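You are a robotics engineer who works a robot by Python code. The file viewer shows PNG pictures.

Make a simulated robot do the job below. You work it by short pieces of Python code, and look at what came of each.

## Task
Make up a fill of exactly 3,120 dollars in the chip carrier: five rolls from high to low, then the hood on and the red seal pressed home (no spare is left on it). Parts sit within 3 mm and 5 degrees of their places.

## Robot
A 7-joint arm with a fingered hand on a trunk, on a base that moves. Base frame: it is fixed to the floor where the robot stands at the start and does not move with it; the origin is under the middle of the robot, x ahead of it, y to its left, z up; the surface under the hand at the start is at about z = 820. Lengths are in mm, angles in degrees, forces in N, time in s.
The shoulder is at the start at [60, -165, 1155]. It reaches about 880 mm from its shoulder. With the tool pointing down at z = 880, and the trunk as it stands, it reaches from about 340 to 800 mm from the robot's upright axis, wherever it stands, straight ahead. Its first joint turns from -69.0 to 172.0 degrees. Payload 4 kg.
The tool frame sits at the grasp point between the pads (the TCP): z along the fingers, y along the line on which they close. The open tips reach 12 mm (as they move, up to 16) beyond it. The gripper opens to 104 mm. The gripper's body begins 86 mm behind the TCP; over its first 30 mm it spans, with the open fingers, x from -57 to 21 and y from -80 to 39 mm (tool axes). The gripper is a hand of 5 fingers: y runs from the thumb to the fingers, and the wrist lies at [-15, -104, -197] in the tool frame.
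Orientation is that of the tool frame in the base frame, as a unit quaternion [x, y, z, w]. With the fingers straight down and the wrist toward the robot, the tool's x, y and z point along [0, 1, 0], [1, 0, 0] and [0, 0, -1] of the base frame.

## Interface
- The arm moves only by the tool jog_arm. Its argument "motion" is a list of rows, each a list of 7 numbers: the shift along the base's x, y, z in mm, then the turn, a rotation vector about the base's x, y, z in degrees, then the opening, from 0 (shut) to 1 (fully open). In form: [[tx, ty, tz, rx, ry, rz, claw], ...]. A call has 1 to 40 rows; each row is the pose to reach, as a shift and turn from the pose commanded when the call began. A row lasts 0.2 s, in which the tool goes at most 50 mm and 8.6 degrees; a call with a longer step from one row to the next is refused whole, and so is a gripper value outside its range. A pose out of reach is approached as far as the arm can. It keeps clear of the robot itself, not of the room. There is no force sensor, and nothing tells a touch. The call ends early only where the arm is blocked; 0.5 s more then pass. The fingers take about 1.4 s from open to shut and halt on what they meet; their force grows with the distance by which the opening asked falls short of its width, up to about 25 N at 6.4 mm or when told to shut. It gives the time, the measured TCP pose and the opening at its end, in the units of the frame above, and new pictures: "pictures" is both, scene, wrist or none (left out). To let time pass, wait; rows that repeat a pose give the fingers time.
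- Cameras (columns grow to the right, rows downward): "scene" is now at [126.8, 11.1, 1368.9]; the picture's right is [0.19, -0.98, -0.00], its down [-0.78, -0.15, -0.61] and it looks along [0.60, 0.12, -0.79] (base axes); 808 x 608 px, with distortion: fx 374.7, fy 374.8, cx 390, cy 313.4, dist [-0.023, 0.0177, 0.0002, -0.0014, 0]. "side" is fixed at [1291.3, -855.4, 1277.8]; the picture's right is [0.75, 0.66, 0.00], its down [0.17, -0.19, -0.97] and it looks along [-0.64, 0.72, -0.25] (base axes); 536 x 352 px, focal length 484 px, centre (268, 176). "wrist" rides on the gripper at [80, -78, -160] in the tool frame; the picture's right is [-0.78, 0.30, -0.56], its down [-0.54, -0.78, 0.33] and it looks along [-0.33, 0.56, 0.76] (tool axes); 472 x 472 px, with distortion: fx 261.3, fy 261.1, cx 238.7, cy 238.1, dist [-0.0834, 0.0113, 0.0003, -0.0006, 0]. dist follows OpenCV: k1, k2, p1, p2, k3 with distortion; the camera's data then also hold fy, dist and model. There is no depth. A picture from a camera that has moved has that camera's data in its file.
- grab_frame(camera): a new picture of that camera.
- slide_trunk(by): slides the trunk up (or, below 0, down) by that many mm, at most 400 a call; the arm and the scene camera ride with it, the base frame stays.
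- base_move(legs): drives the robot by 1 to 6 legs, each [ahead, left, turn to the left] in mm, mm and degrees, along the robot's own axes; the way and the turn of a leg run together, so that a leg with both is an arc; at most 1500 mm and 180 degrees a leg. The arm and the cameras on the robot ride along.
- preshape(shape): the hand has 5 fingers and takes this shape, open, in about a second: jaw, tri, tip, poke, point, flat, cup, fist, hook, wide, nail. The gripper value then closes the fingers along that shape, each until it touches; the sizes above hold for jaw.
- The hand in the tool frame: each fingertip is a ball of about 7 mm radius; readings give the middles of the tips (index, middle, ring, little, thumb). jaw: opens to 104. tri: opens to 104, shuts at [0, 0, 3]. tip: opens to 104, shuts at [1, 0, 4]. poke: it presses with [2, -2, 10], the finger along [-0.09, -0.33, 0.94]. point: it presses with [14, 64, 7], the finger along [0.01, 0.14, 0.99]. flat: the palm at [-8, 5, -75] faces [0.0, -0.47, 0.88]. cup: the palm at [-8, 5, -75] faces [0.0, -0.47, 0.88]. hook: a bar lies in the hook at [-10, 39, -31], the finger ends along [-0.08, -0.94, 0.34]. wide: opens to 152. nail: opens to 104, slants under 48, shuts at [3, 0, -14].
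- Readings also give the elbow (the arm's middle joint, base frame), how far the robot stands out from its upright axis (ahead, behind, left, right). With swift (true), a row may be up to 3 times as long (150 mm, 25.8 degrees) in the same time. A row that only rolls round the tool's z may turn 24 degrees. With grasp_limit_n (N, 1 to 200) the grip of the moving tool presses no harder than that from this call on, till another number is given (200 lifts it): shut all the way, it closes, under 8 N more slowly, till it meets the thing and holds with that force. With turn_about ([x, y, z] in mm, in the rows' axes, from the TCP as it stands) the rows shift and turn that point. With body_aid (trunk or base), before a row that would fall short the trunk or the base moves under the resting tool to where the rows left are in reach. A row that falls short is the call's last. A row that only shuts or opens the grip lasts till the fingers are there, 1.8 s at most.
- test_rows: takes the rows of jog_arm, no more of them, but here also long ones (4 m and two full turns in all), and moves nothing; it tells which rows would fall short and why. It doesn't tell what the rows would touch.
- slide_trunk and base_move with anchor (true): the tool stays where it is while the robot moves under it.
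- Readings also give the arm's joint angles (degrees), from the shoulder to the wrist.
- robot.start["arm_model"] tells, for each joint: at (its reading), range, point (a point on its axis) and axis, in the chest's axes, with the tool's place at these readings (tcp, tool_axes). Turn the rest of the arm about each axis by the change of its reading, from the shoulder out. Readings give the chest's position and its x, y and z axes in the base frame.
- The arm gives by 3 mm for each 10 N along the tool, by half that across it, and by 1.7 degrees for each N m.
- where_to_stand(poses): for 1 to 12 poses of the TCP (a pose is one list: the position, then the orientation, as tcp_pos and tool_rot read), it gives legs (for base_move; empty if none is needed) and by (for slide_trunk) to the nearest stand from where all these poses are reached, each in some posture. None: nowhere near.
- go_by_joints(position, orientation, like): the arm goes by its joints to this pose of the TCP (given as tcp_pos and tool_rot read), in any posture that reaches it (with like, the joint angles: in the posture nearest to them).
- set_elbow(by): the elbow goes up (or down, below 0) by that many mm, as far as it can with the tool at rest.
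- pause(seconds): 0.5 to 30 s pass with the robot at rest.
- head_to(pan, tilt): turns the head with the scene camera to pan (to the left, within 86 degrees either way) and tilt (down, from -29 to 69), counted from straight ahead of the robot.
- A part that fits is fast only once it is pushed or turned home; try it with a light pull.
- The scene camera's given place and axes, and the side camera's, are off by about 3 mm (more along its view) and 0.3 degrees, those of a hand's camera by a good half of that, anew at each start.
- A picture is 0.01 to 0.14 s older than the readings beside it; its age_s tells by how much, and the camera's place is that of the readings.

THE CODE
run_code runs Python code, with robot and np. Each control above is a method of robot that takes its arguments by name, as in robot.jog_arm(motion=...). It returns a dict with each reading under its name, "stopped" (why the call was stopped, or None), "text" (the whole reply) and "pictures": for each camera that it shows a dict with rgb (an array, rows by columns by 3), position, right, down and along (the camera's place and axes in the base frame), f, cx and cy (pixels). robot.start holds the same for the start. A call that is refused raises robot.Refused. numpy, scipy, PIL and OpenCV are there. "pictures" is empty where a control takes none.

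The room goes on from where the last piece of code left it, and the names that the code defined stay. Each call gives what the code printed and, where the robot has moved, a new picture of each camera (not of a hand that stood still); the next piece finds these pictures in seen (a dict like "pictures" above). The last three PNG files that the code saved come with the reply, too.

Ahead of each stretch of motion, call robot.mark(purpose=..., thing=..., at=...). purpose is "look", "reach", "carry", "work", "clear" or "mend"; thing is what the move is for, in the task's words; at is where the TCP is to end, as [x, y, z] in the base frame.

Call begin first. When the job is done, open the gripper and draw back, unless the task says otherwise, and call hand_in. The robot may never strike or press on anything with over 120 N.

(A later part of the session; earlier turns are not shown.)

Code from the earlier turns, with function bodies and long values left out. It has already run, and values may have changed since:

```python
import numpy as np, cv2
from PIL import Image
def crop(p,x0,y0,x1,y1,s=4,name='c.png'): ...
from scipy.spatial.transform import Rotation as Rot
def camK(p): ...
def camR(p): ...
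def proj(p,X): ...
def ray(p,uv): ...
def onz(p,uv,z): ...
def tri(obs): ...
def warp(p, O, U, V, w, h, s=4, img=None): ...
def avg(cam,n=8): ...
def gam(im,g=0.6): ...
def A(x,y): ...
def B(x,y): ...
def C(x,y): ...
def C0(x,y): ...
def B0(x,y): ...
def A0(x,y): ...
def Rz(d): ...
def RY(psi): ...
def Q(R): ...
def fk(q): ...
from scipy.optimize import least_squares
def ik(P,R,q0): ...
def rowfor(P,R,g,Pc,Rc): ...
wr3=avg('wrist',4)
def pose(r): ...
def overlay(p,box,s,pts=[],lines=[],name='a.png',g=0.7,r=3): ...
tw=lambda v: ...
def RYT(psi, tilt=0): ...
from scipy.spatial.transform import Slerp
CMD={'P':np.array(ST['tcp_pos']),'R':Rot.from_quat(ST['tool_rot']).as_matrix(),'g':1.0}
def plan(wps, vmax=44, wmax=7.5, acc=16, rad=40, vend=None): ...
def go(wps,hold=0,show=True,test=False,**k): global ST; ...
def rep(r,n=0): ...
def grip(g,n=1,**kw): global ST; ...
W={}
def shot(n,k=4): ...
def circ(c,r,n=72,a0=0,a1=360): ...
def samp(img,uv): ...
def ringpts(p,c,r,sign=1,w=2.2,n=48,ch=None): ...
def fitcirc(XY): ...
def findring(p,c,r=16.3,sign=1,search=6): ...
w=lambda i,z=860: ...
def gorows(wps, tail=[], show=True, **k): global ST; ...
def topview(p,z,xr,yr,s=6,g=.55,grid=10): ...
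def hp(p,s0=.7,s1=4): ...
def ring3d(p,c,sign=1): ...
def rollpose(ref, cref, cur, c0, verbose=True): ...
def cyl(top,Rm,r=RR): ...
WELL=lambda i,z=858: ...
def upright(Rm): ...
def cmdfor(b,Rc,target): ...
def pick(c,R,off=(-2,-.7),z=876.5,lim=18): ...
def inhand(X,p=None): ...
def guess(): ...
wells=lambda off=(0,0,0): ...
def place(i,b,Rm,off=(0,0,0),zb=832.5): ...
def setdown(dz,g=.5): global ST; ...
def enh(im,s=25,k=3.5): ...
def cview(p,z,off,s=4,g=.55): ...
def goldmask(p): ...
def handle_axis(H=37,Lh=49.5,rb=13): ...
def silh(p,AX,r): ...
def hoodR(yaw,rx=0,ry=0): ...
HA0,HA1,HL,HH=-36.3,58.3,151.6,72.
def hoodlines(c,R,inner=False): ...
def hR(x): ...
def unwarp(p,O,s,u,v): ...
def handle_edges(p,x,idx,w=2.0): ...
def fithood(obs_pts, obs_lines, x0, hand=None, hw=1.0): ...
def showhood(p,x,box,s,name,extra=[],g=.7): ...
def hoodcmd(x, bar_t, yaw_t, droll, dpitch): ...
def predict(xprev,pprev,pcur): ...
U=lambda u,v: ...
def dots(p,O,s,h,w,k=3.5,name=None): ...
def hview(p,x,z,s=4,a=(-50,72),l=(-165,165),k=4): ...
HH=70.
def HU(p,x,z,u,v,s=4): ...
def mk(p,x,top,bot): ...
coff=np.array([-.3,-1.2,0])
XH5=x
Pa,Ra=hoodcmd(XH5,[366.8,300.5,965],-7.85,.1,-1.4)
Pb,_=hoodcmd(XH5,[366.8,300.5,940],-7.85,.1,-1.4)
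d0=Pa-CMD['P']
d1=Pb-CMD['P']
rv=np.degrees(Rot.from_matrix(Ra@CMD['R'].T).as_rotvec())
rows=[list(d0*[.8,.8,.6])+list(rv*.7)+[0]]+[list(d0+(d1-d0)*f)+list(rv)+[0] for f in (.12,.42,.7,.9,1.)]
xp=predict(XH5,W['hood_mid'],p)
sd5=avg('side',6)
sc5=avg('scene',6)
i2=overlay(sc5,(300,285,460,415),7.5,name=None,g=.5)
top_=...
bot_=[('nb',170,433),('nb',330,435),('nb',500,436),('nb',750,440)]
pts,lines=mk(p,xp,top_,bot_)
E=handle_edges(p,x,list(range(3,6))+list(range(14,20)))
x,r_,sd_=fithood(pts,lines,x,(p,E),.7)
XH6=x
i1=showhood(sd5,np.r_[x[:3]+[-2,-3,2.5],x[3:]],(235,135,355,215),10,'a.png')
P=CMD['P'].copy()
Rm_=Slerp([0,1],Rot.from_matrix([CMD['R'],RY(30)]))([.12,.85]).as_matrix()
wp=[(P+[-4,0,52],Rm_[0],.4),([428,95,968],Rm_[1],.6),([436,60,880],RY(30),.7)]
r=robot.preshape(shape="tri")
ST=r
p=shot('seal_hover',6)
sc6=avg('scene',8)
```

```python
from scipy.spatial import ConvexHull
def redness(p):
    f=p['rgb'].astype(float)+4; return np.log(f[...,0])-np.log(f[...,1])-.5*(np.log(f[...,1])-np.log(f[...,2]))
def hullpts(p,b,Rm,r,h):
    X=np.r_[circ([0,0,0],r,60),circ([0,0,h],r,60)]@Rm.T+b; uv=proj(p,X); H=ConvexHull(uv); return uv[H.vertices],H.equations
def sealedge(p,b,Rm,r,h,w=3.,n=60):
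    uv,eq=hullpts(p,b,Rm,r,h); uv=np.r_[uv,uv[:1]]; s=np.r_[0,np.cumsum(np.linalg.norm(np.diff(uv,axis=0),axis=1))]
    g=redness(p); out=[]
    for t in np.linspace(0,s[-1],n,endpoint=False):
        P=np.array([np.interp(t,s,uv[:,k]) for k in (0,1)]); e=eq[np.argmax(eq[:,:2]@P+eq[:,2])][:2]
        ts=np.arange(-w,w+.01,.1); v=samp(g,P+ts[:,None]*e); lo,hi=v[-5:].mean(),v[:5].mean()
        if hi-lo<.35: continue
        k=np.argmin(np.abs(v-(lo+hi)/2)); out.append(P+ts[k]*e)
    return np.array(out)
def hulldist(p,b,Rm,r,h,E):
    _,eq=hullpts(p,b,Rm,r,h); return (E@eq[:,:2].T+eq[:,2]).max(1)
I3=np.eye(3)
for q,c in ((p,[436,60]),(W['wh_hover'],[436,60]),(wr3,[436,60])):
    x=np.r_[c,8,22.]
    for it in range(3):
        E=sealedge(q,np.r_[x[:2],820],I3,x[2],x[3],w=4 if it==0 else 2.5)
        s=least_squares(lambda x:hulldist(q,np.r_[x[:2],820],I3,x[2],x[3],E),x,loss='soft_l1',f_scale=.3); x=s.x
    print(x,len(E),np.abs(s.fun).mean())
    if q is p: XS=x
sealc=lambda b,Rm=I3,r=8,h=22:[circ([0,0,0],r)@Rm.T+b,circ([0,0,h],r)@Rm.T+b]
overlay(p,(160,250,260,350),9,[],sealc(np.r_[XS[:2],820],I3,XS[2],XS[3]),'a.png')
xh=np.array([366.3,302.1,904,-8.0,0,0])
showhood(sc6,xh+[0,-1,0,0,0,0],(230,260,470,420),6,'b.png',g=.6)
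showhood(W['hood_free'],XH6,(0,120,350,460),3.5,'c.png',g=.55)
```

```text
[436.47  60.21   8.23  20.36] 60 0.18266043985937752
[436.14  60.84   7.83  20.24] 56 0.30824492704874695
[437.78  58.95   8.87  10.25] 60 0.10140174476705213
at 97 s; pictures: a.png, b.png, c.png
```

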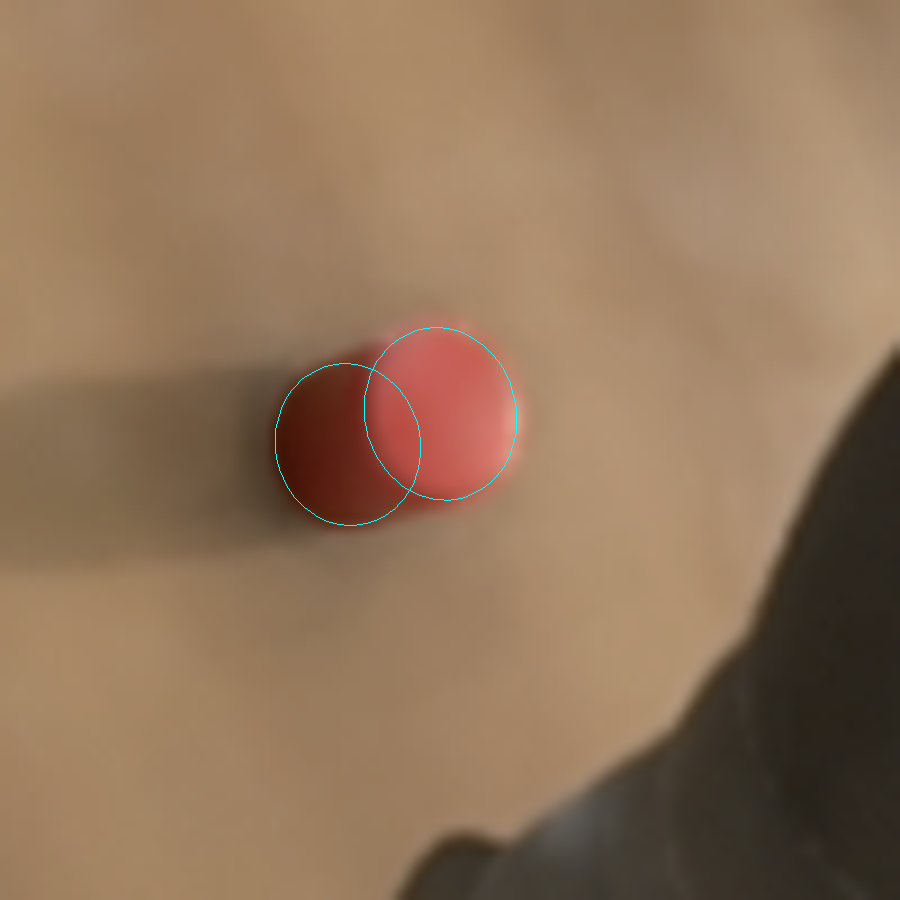

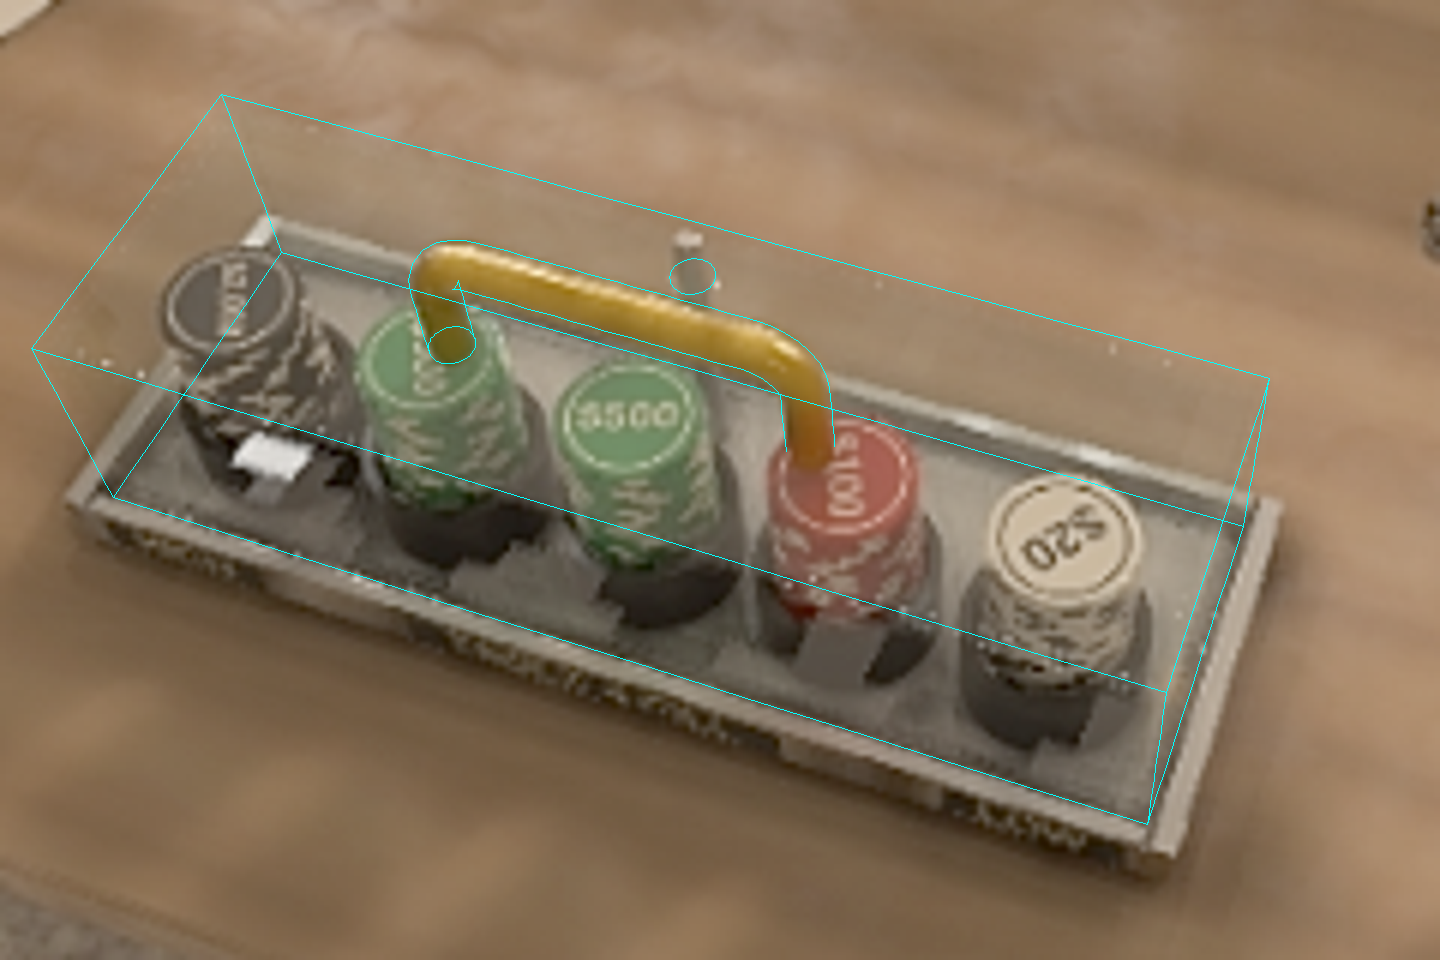

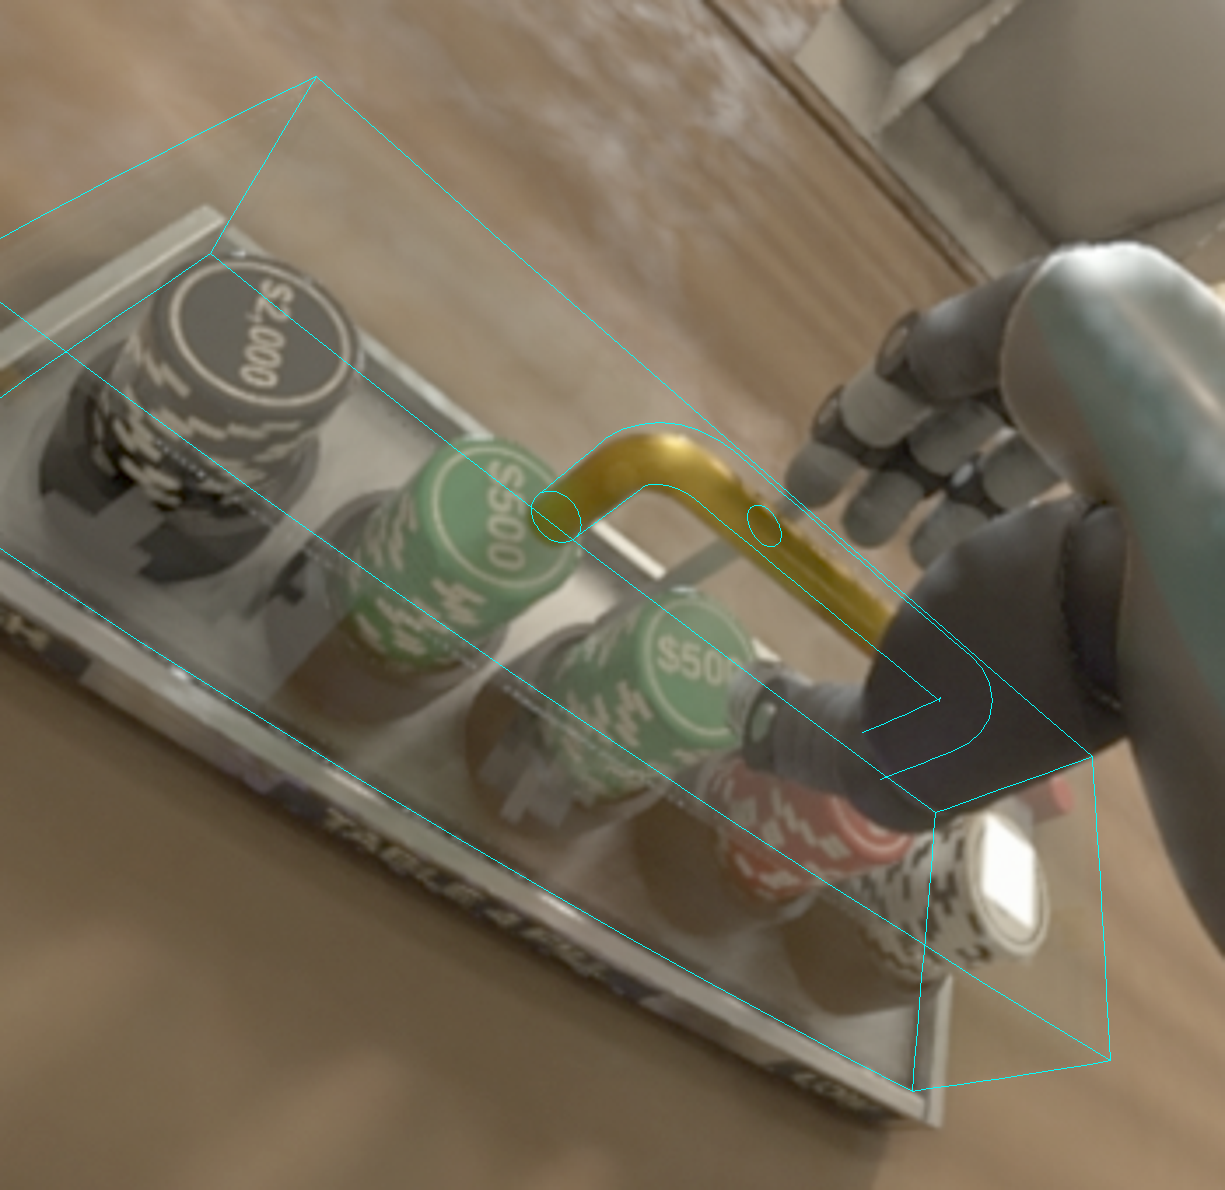

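```python
SR,SH=8.5,21.3
R=RY(30); dP=pose(ST)[0]-CMD['P']
tgt=np.array([436.5,60.2,836.6])-R@[-1.2,.5,0]-dP
go([(tgt+[0,0,16],R,.5),(tgt,R,.3)],rad=4,vmax=9,acc=9,vend=5,hold=1)
p=shot('seal_pre',4)
x=np.r_[436.5,60.2]
for it in range(3):
    E=sealedge(p,np.r_[x[:2],820],I3,XS[2],XS[3],w=3)
    s=least_squares(lambda x:hulldist(p,np.r_[x[:2],820],I3,XS[2],XS[3],E),x,loss='soft_l1',f_scale=.3); x=s.x
print(x,len(E),inhand(np.r_[x,833]))
Pt,Rt=pose(ST)
overlay(p,(180,230,280,340),8,[Pt+Rt@np.array(t) for t in ST['fingertips']],sealc(np.r_[x,820],I3,SR,SH),'a.png')
```

```text
rows 7 t 101.2 stopped None P [434.8  62.3 836.4] dP [-0.77  3.01 -0.6 ] dR [-0.24, 0.27, 0.16] w 29.3 
 tips [[9.7, 18.9, 3.6], [-9.0, 20.1, 2.6], [-25.3, -7.0, -55.4], [-35.7, -7.9, -62.1], [-0.2, -18.8, 2.1]] 
 q [88.2, 51.2, -108.6, 117.5, -131.1, 46.8, -126.2] chest [-66.0, 138.8, 1148.4]
[436.68  60.06] 57 [-2.88  0.52  3.4 ]
at 101 s; pictures: scene, wrist, side, a.png
```

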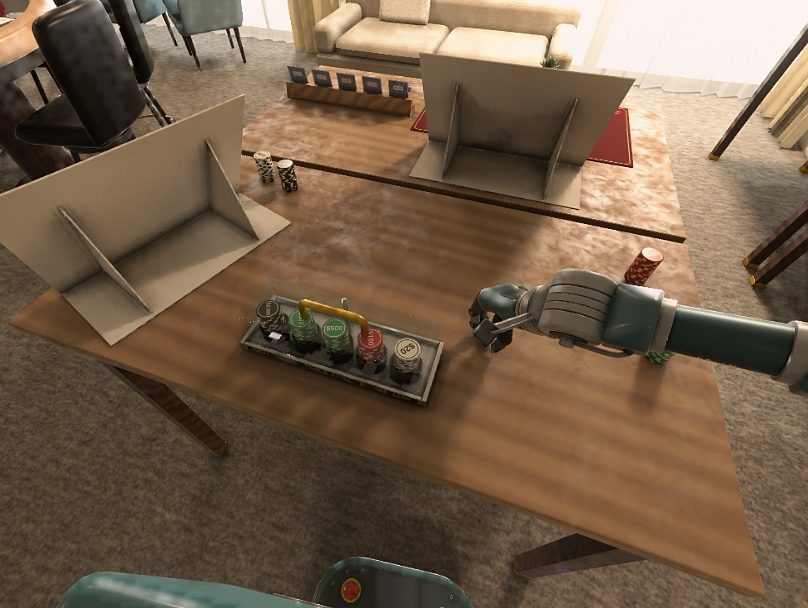

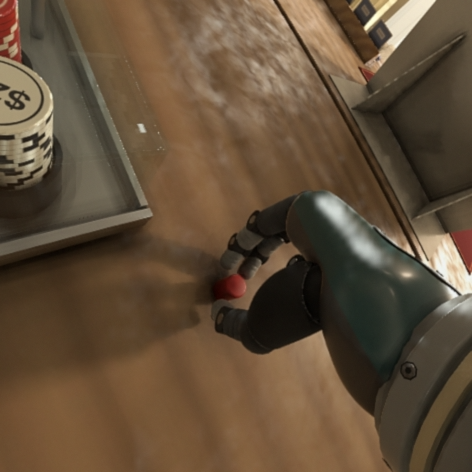

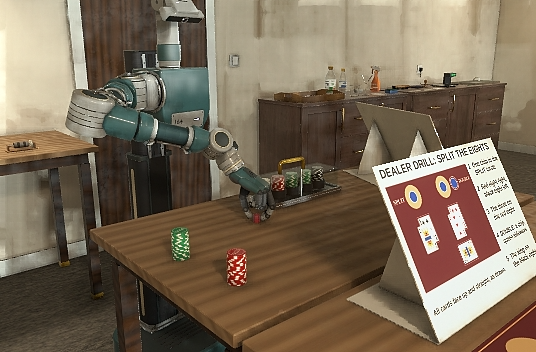

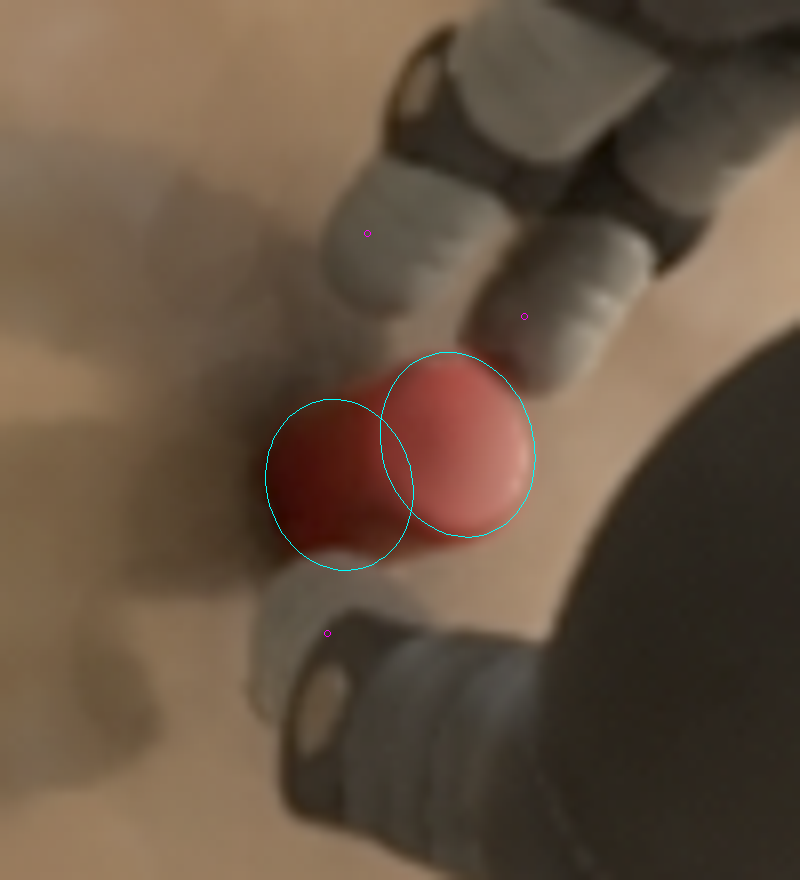

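```python
d=CMD['R']@np.array([-2.0,.2,0])
r=robot.jog_arm(motion=[list(d)+[0,0,0,.26],list(d)+[0,0,0,.24],list(d)+[0,0,0,0],list(d)+[0,0,0,0]],grasp_limit_n=7); CMD['P']=CMD['P']+d; CMD['g']=0; ST=r; rep(r)
p=shot('seal_grip',4)
Pt,Rt=pose(ST)
overlay(p,(180,230,280,340),8,[Pt+Rt@np.array(t) for t in ST['fingertips']],sealc(np.r_[x,820],I3,SR,SH),'a.png')
sd5=avg('side',6); crop(gam(sd5['rgb'],.7),232,185,282,230,16,'b.png')
```

```text
rows 0 t 103.5 stopped None P [437.4  59.1 837.3] dP [0.66 1.44 0.3 ] dR [-0.24, 0.27, 0.16] w 12.6 
 tips [[8.2, 12.2, 3.5], [-9.1, 12.1, 2.6], [-24.4, -6.6, -60.8], [-36.1, -8.2, -66.6], [0.1, -13.0, 3.0]] 
 q [88.3, 51.5, -108.7, 117.3, -130.8, 46.5, -126.7] chest [-66.0, 138.8, 1148.4]
at 103 s; pictures: scene, wrist, side, a.png, b.png
```

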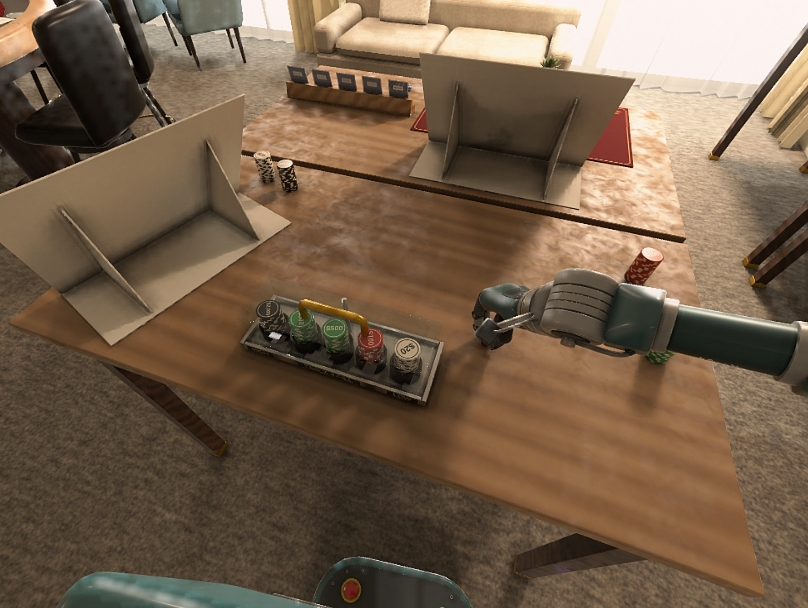

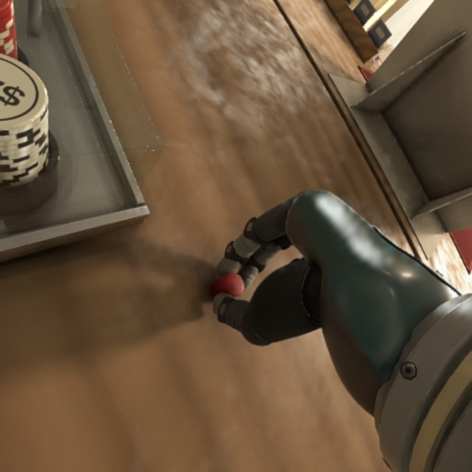

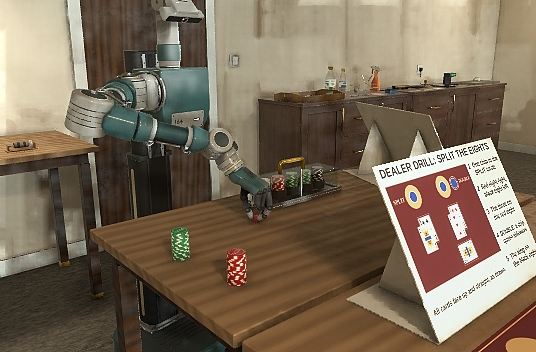

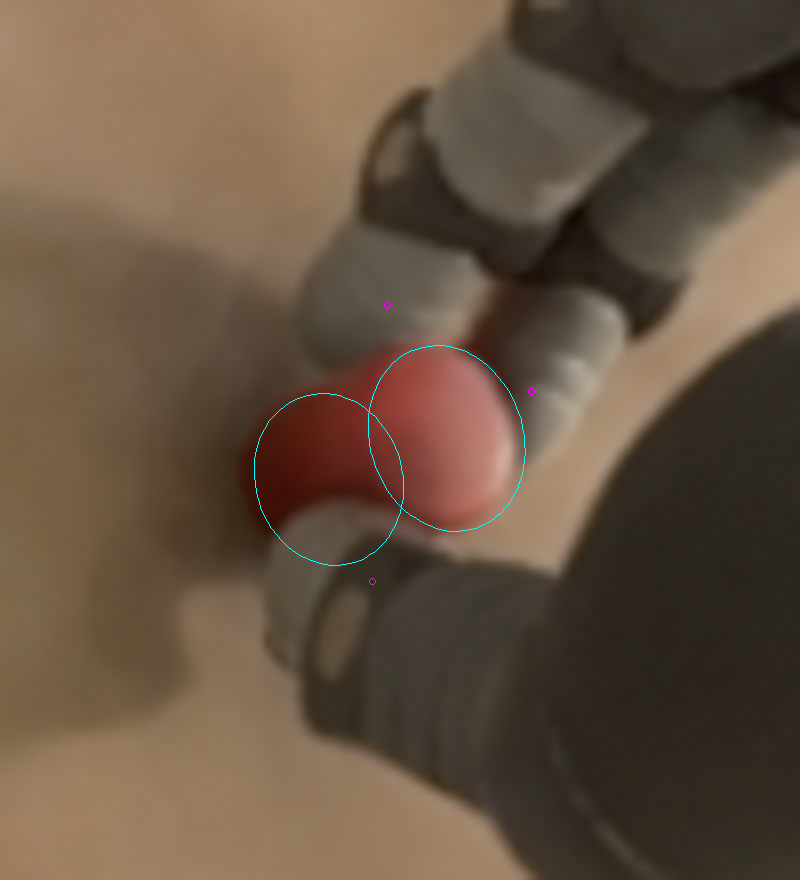

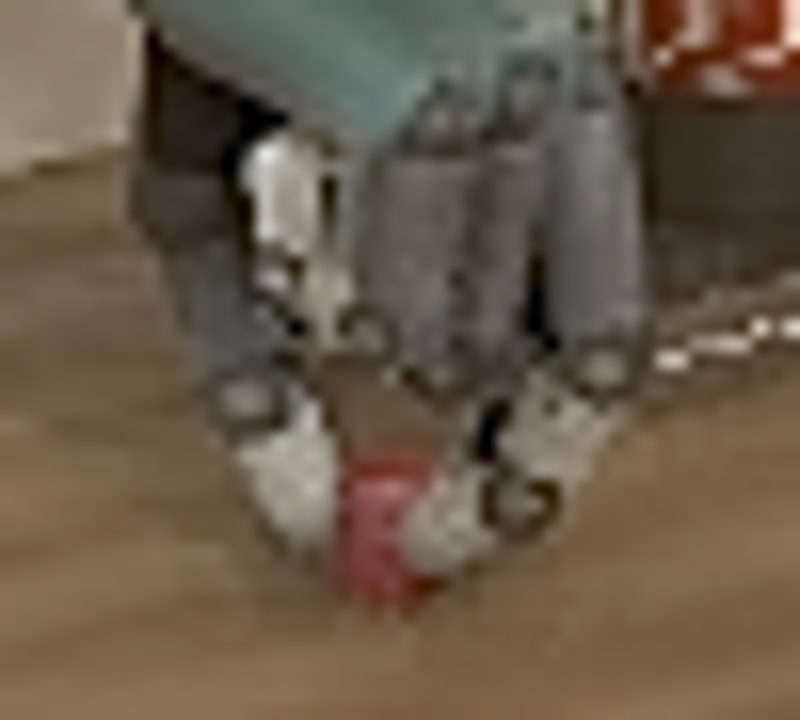

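```python
robot.mark(purpose="carry",thing="red seal",at=[407,296,921])
P=CMD['P'].copy()
wp=[([P[0],P[1],955],RY(33),0),([412,270,958],RY(62),0),([408,295,944],RY(66),0)]
go(wp+[([408,295,915],RY(66),0)],rad=[45,18,3],acc=13,test=True)
go(wp,rad=[45,18],acc=13,vend=10,grasp_limit_n=12)
print('short' in ST['text'])
p=shot('post_hover',8)
Pt,Rt=pose(ST)
overlay(p,(160,225,280,345),8,[],[],'a.png',g=.6)
sd5=avg('side',8); crop(gam(sd5['rgb'],.7),275,140,330,190,18,'b.png')
sc5=avg('scene',8); crop(gam(sc5['rgb'],.6),305,255,385,335,11,'c.png')
```

```text
12 every row is in reach
rows 12 t 106.4 stopped None P [408.  296.6 945.2] dP [0.  1.6 1.2] dR [0.05, 0.22, -0.24] w 9.5 
 tips [[8.7, 11.9, 3.7], [-8.1, 10.7, 4.2], [-25.4, -4.0, -65.2], [-37.0, -4.7, -70.8], [1.7, -11.9, 3.3]] 
 q [97.1, 19.1, -99.7, 102.9, -99.2, 46.4, -156.4] chest [-66.5, 140.5, 1152.2]
False
at 106 s; pictures: scene, wrist, side, a.png, b.png, c.png
```

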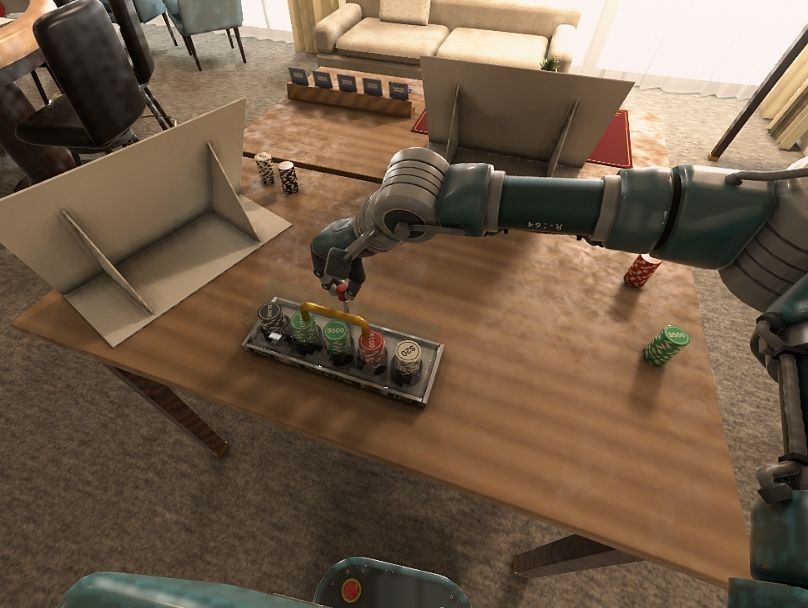

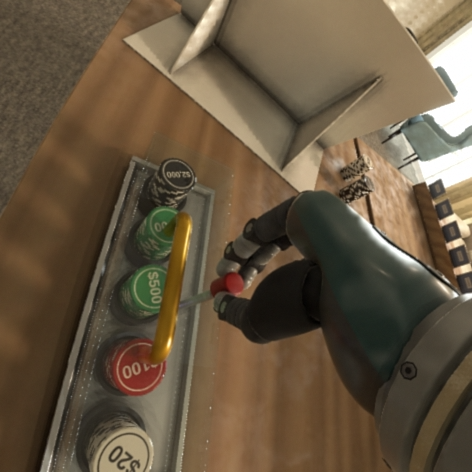

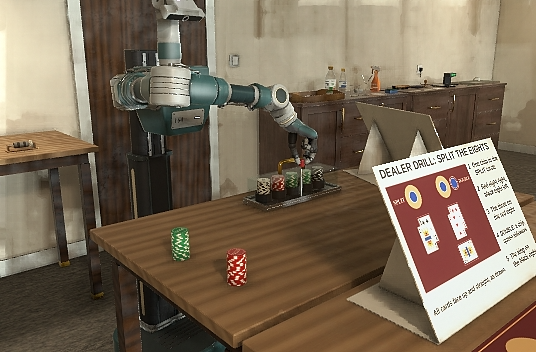

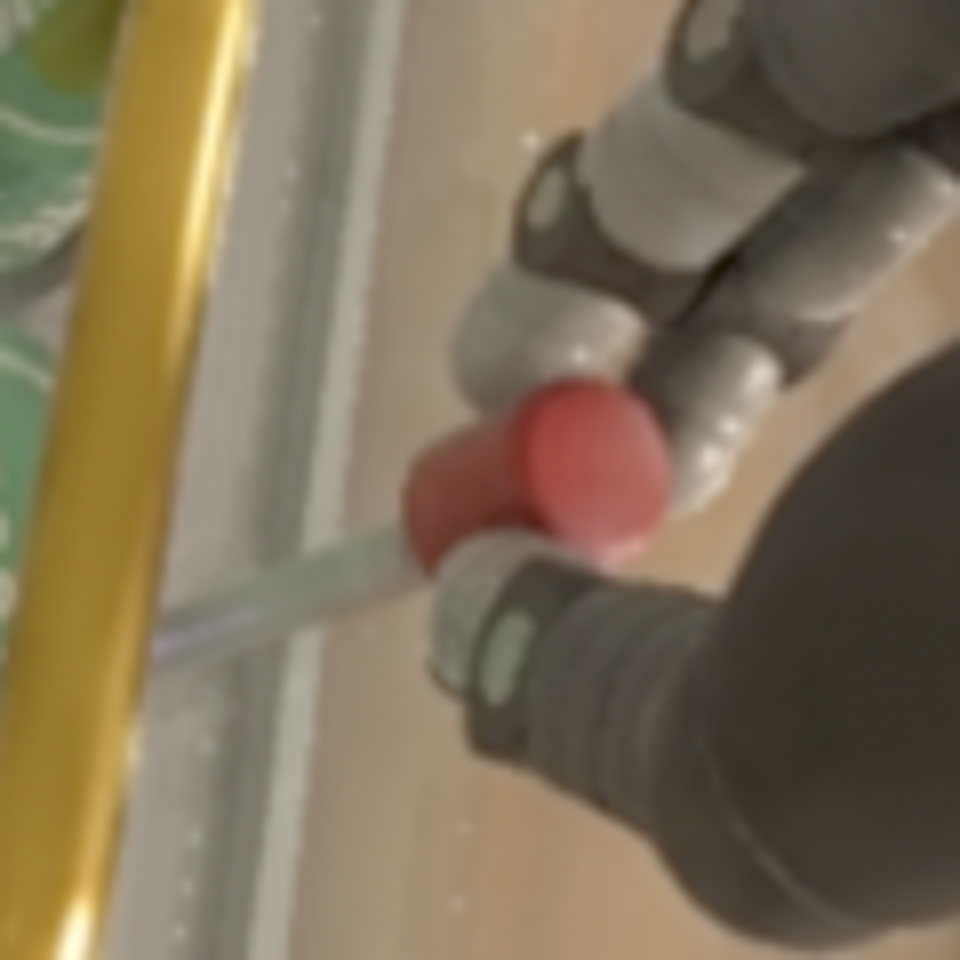

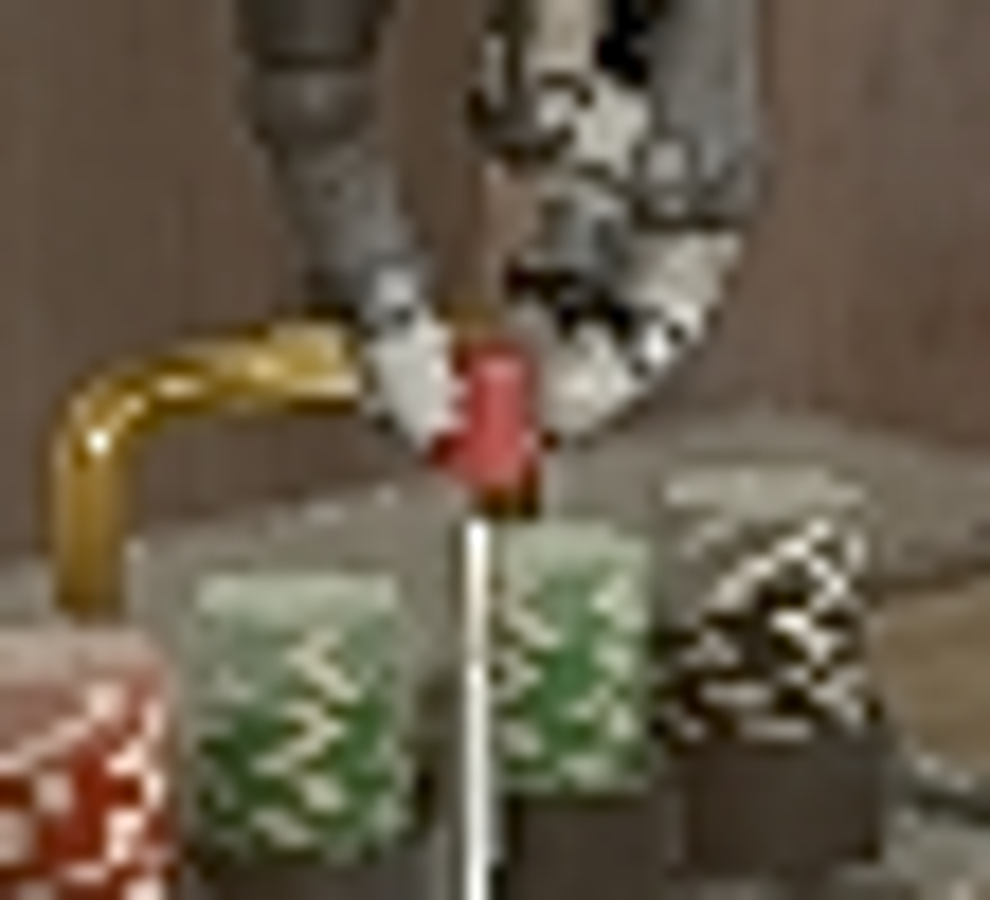

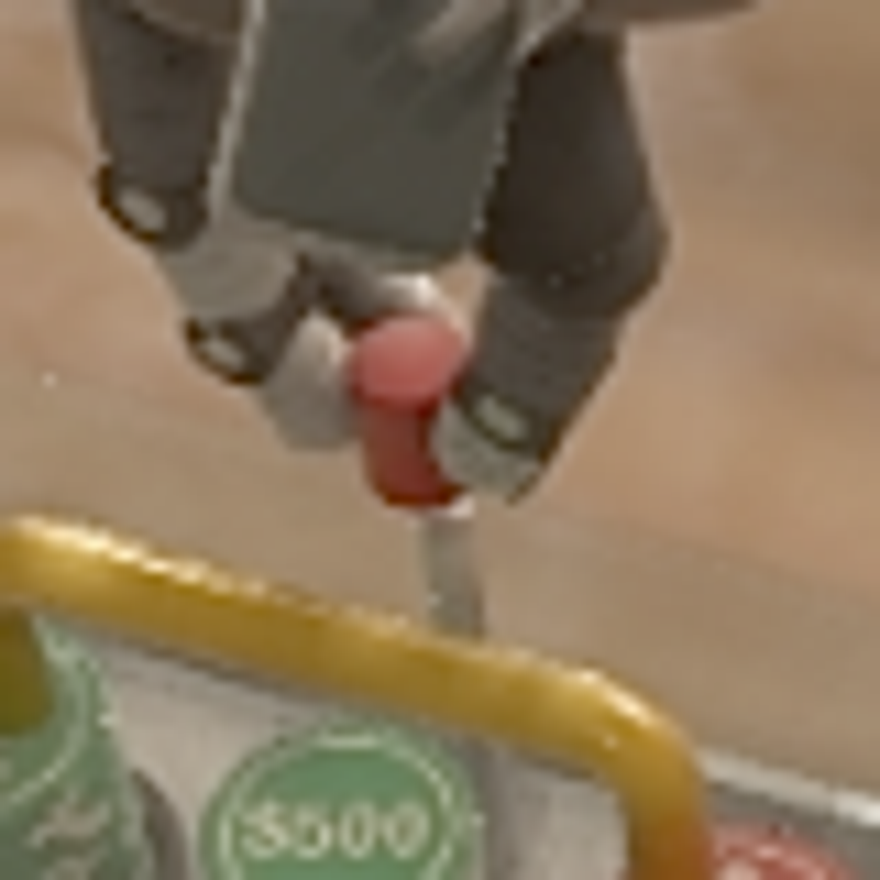

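```python
POST=np.array([407.07,295.86,917.6])
for i in (1,2,3,4,5):
    try: print(i,ring3d(p,WELL(i,898),sign=-1 if i==5 else 1)[1]-WELL(i,898))
    except Exception as e: print(i,e)
def cp(box,s,u,v): return np.array([box[0]+(u+.5)/s-.5,box[1]+(v+.5)/s-.5])
Wc=lambda u,v: cp((160,225),8,u,v)
for uv,z in ((Wc(165,640),860),(Wc(280,598),885),(Wc(390,558),910)):
    r_=ray(p,uv)[0]; n=np.cross(r_,[0,0,1]); n/=np.linalg.norm(n); print('post lateral miss',n,(POST-p['position'])@n)
b0=Pt+Rt@[-1,0,17.5]
Rs=lambda t: Rot.from_rotvec(np.radians([t[0],t[1],0])).as_matrix()
x=np.r_[b0,0,0]
for it in range(3):
    E=sealedge(p,x[:3],Rs(x[3:]),8.3,20.6,w=3.5 if it==0 else 2.5,n=80)
    # leave out the stretch hidden by the thumb
    E=E[~((E[:,1]>Wc(0,522)[1])&(E[:,0]>Wc(425,0)[0])&(E[:,0]<Wc(600,0)[0]))]
    s=least_squares(lambda x:np.r_[hulldist(p,x[:3],Rs(x[3:]),8.3,20.6,E),(x[2]-b0[2])/1.,x[3:]/10],x,loss='soft_l1',f_scale=.3); x=s.x
print(x,len(E),inhand(x[:3]),np.abs(s.fun).mean()); XSe=x
post=lambda o:[circ(POST+o,3),np.array([POST+o,POST+o-[0,0,80]])]
overlay(p,(160,245,280,325),9,[],sealc(x[:3],Rs(x[3:]),SR,SH)+[(L,(255,255,0)) for L in post(np.zeros(3))],'a.png',g=.6)
def camoff(q,uv):
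    r_=ray(q,uv)[0]; v=POST-q['position']; return q['position']+r_*(v@r_)-POST
osc=camoff(sc6,cp((230,260),6,688,240)); osd=camoff(sd5,cp((275,140),18,479,526)); print(osc,osd)
overlay(sc5,(325,275,365,315),22,[],sealc(x[:3]+osc,Rs(x[3:]),SR,SH)+[(L,(255,255,0)) for L in post(osc)],'b.png',g=.6)
overlay(sd5,(287,150,317,180),30,[],sealc(x[:3]+osd,Rs(x[3:]),SR,SH)+[(L,(255,255,0)) for L in post(osd)],'c.png',g=.7)
```

```text
1 [-1.94 -1.84  0.  ]
2 [-1.44 -2.59  0.  ]
3 [-1.88 -1.73  0.  ]
4 [-1.01 -2.26  0.  ]
5 [-0.67 -2.42  0.  ]
post lateral miss [ 0.35 -0.94  0.  ] 0.28689469355020947
post lateral miss [ 0.35 -0.94  0.  ] 0.39304695648203136
post lateral miss [ 0.35 -0.94  0.  ] 0.43950345615314745
[405.85 295.68 927.56  -7.08   2.99] 59 [ 1.52 -1.71 17.64] 0.3687591551472867
[ 0.67 -0.39  0.4 ] [-2.39 -0.92  2.99]
at 106 s; pictures: a.png, b.png, c.png
```

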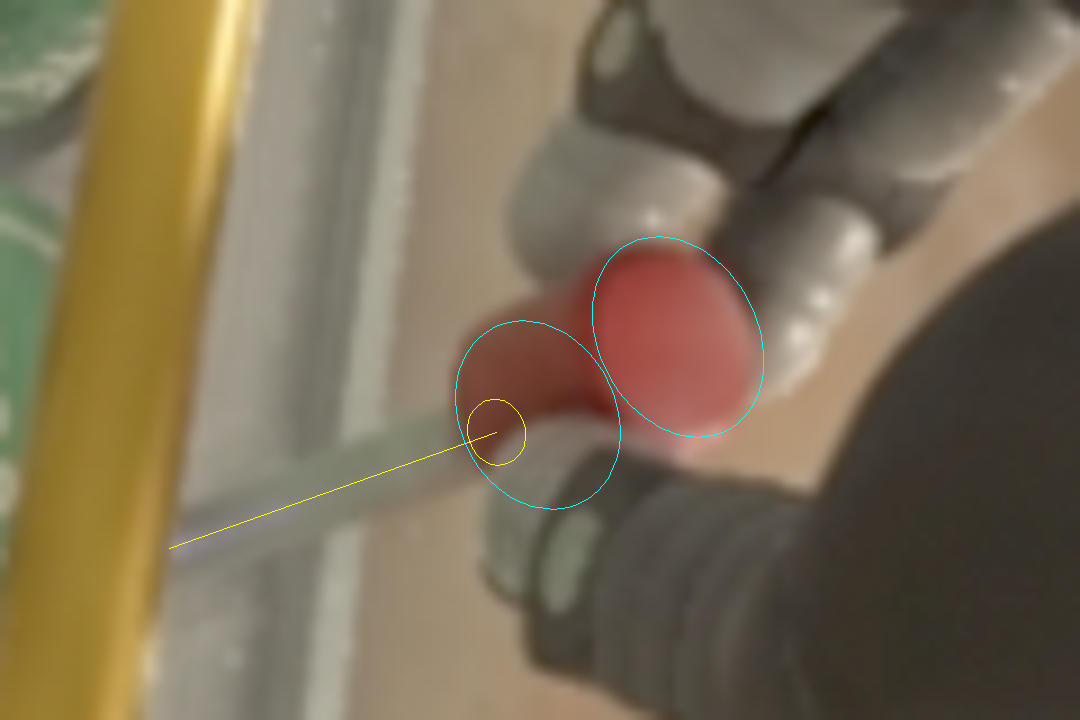

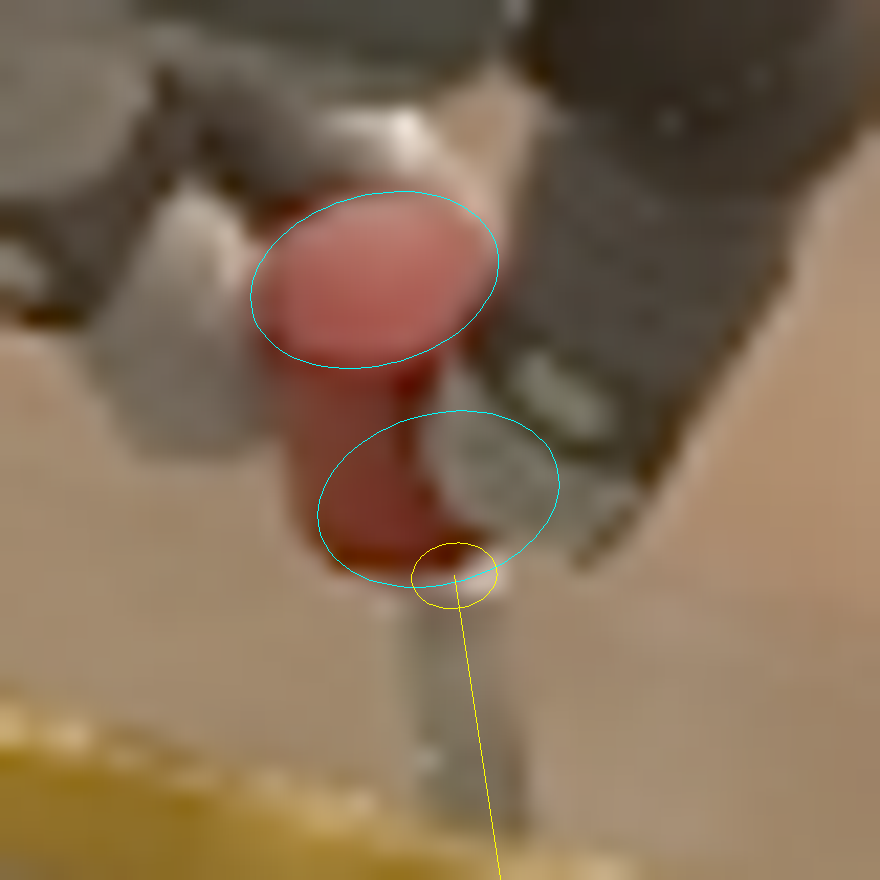

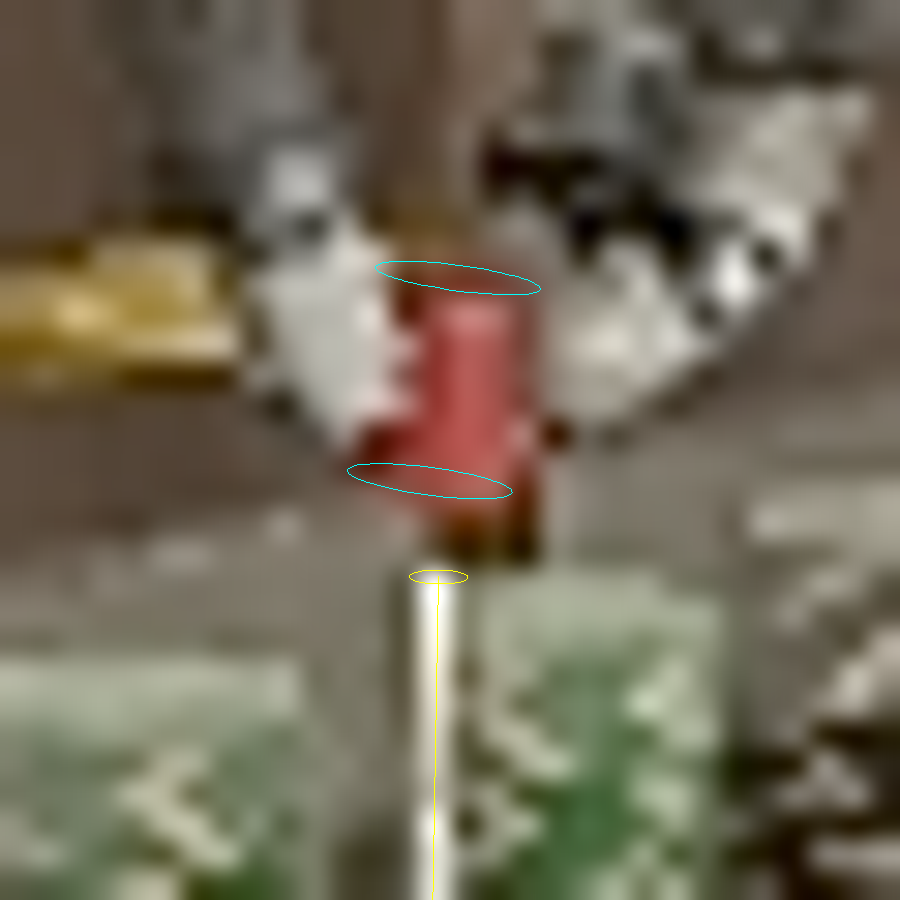

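```python
views={'w4_hover':(60+612.5/4.5-.5,160+207.5/4.5-.5),'w4_down':(60+657.5/4-.5,160+96.5/4-.5),'w5_down':(199,124.5),'hood_over':cp((0,100),3.5,620,663),'hood_mid':HU(W['hood_mid'],XH5,0,615,183),'w3_hover':(40+747/4.5-.5,200+180/4.5-.5)}
def voff(q,idx=(2,3)):
    ref={1:[-.85,.05,0],2:[-.5,-.7,0],3:[-.9,.1,0]}
    return np.mean([ring3d(q,WELL(i,898))[0]-WELL(i,898)-ref[i] for i in idx],0)
obs=[]
for k,uv in views.items():
    o=voff(W[k],(1,2) if k=='w3_hover' else (2,3)); q=dict(W[k]); q['position']=q['position']-o; obs.append((q,np.array(uv))); print(k,o)
PR,res=tri(obs); print(PR,res)
for i in (1,2,4,5): print(i,ring3d(p,WELL(i,898),sign=-1 if i==5 else 1))
crop(gam(p['rgb'],.6),195,260,255,310,18,'a.png')
```

```text
w4_hover [-0.17 -1.32  0.44]
w4_down [ 0.84 -0.55  0.6 ]
w5_down [-1.1  -0.8   0.16]
hood_over [-0.66 -0.63  1.27]
hood_mid [ 0.21 -0.98  0.55]
w3_hover [1.9  0.36 0.75]
[406.35 296.73 918.59] [array([1.1, 0.1]), array([0.1, 0.1]), array([-0.5, -0.5]), array([-0.6,  0.3]), array([-0.5,  0. ]), array([ 0.5, -0.8])]
1 (array([378.48, 415.02, 898.2 ]), array([378.55, 415.17, 898.  ]), np.float64(0.02308490363576965), 47)
2 (array([370.79, 356.7 , 898.95]), array([371.1 , 357.16, 898.  ]), np.float64(0.01326718111090397), 32)
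4 (array([355.47, 243.03, 898.67]), array([355.64, 242.99, 898.  ]), np.float64(0.009878933281793678), 42)
5 (array([347.72, 186.08, 899.46]), array([348.04, 185.58, 898.  ]), np.float64(0.059608927989525995), 37)
at 106 s; pictures: a.png
```

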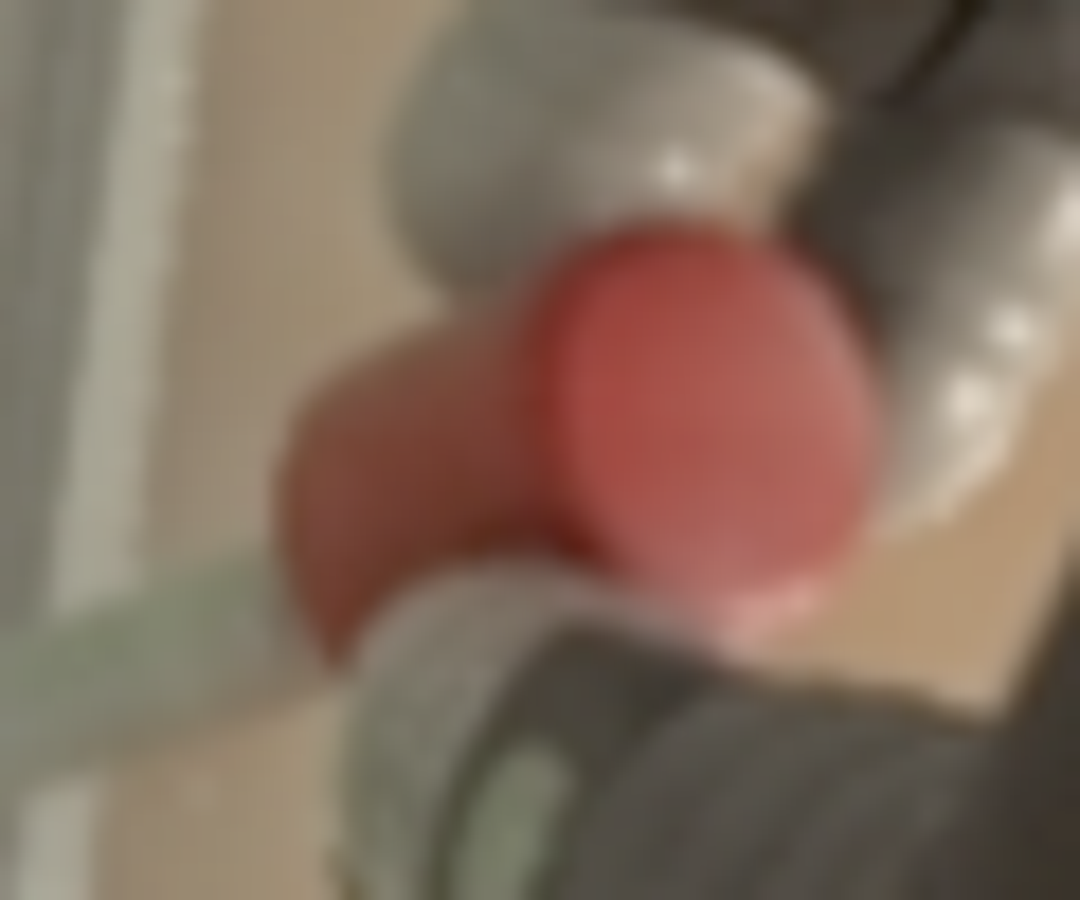

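```python
PW=np.array([404.9,295.4,919.2])   # post tip in this wrist picture's frame
W2=lambda u,v: cp((195,260),18,u,v); S2=lambda u,v: cp((325,275),22,u,v); D2=lambda u,v: cp((287,150),30,u,v)
def camoff2(q,uv,X):
    r_=ray(q,uv)[0]; v=X-q['position']; return q['position']+r_*(v@r_)-X
osc=camoff2(sc6,cp((230,260),6,688,240),PW); osd=camoff2(sd5,D2(437,570),PW)
data=[(p,0*osc,1,[W2(*a) for a in [(670,217),(560,262),(790,248),(860,335),(888,450),(865,545),(810,610),(745,635),(530,400),(570,530)]],1.),
(p,0*osc,0,[W2(*a) for a in [(272,500),(295,412),(350,362),(285,590),(325,670)]],1.),
(sc5,osc,1,[S2(*a) for a in [(250,295),(300,215),(390,190),(480,230),(350,378),(270,345)]],.8),
(sc5,osc,0,[S2(*a) for a in [(290,500),(320,560),(400,580),(470,555)]],.8)]
def cdist(q,c,Rm,r,uv):
    C_=proj(q,circ([0,0,0],r,360)@Rm.T+c); ctr=C_.mean(0); out=[]
    for u in uv:
        d=np.linalg.norm(C_-u,axis=1); i=np.argmin(d); t=C_[(i+1)%359]-C_[i-1]; n=np.array([t[1],-t[0]]); n/=np.linalg.norm(n)
        if n@(C_[i]-ctr)<0: n=-n
        out.append(n@(u-C_[i]))
    return out
def f(x):
    Rm=Rs(x[3:5]); r=[]
    for q,o,t,uv,w_ in data: r+=list(w_*np.array(cdist(q,x[:3]+o+Rm@[0,0,x[6]*t],Rm,x[5],uv)))
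    r+=list(.8*(proj(sd5,x[:3]+osd)[0]-D2(455,492))*[1,.6]); r+=list(.8*(proj(sd5,x[:3]+osd+Rm@[0,0,x[6]])[0]-D2(465,285))*[1,.6])
    r+=[(x[2]-b0[2])/3,(x[5]-8.5),(x[6]-21)/1.5]
    return np.array(r)
s=least_squares(f,np.r_[b0,0,0,8.5,21],loss='soft_l1',f_scale=.4,diff_step=1e-4,x_scale=1.); x=s.x
print(x,s.fun,inhand(x[:3]),'seal foot - post tip',x[:3]-PW); XSe=x
post=lambda o:[(circ(PW+o,3),(255,255,0)),(np.array([PW+o,PW+o-[0,0,80]]),(255,255,0))]
i1=overlay(p,(195,260,255,320),10,[],sealc(x[:3],Rs(x[3:5]),x[5],x[6])+post(0*osc),None,g=.6)
i2=overlay(sc5,(330,280,360,310),20,[],sealc(x[:3]+osc,Rs(x[3:5]),x[5],x[6])+post(osc),None,g=.6)
i3=overlay(sd5,(292,155,312,175),30,[],sealc(x[:3]+osd,Rs(x[3:5]),x[5],x[6])+post(osd),None,g=.7)
Image.fromarray(np.hstack([np.array(i) for i in(i1,i2,i3)])).save('a.png')
```

```text
[405.65 296.75 927.67  -2.37   0.9    8.73  20.97] [-0.5   0.25  0.1   0.1   0.07 -0.1  -0.01  0.22 -0.21 -0.03 -0.08  0.06 -0.21 -0.05  0.29  0.21  0.11 -0.08 -0.56  0.06  0.22  0.41  0.35 -0.07
 -0.6  -0.07 -0.05 -0.04  0.06 -0.01  0.23 -0.02] [ 2.13 -0.81 17.54] seal foot - post tip [0.75 1.35 8.47]
at 106 s; pictures: a.png
```

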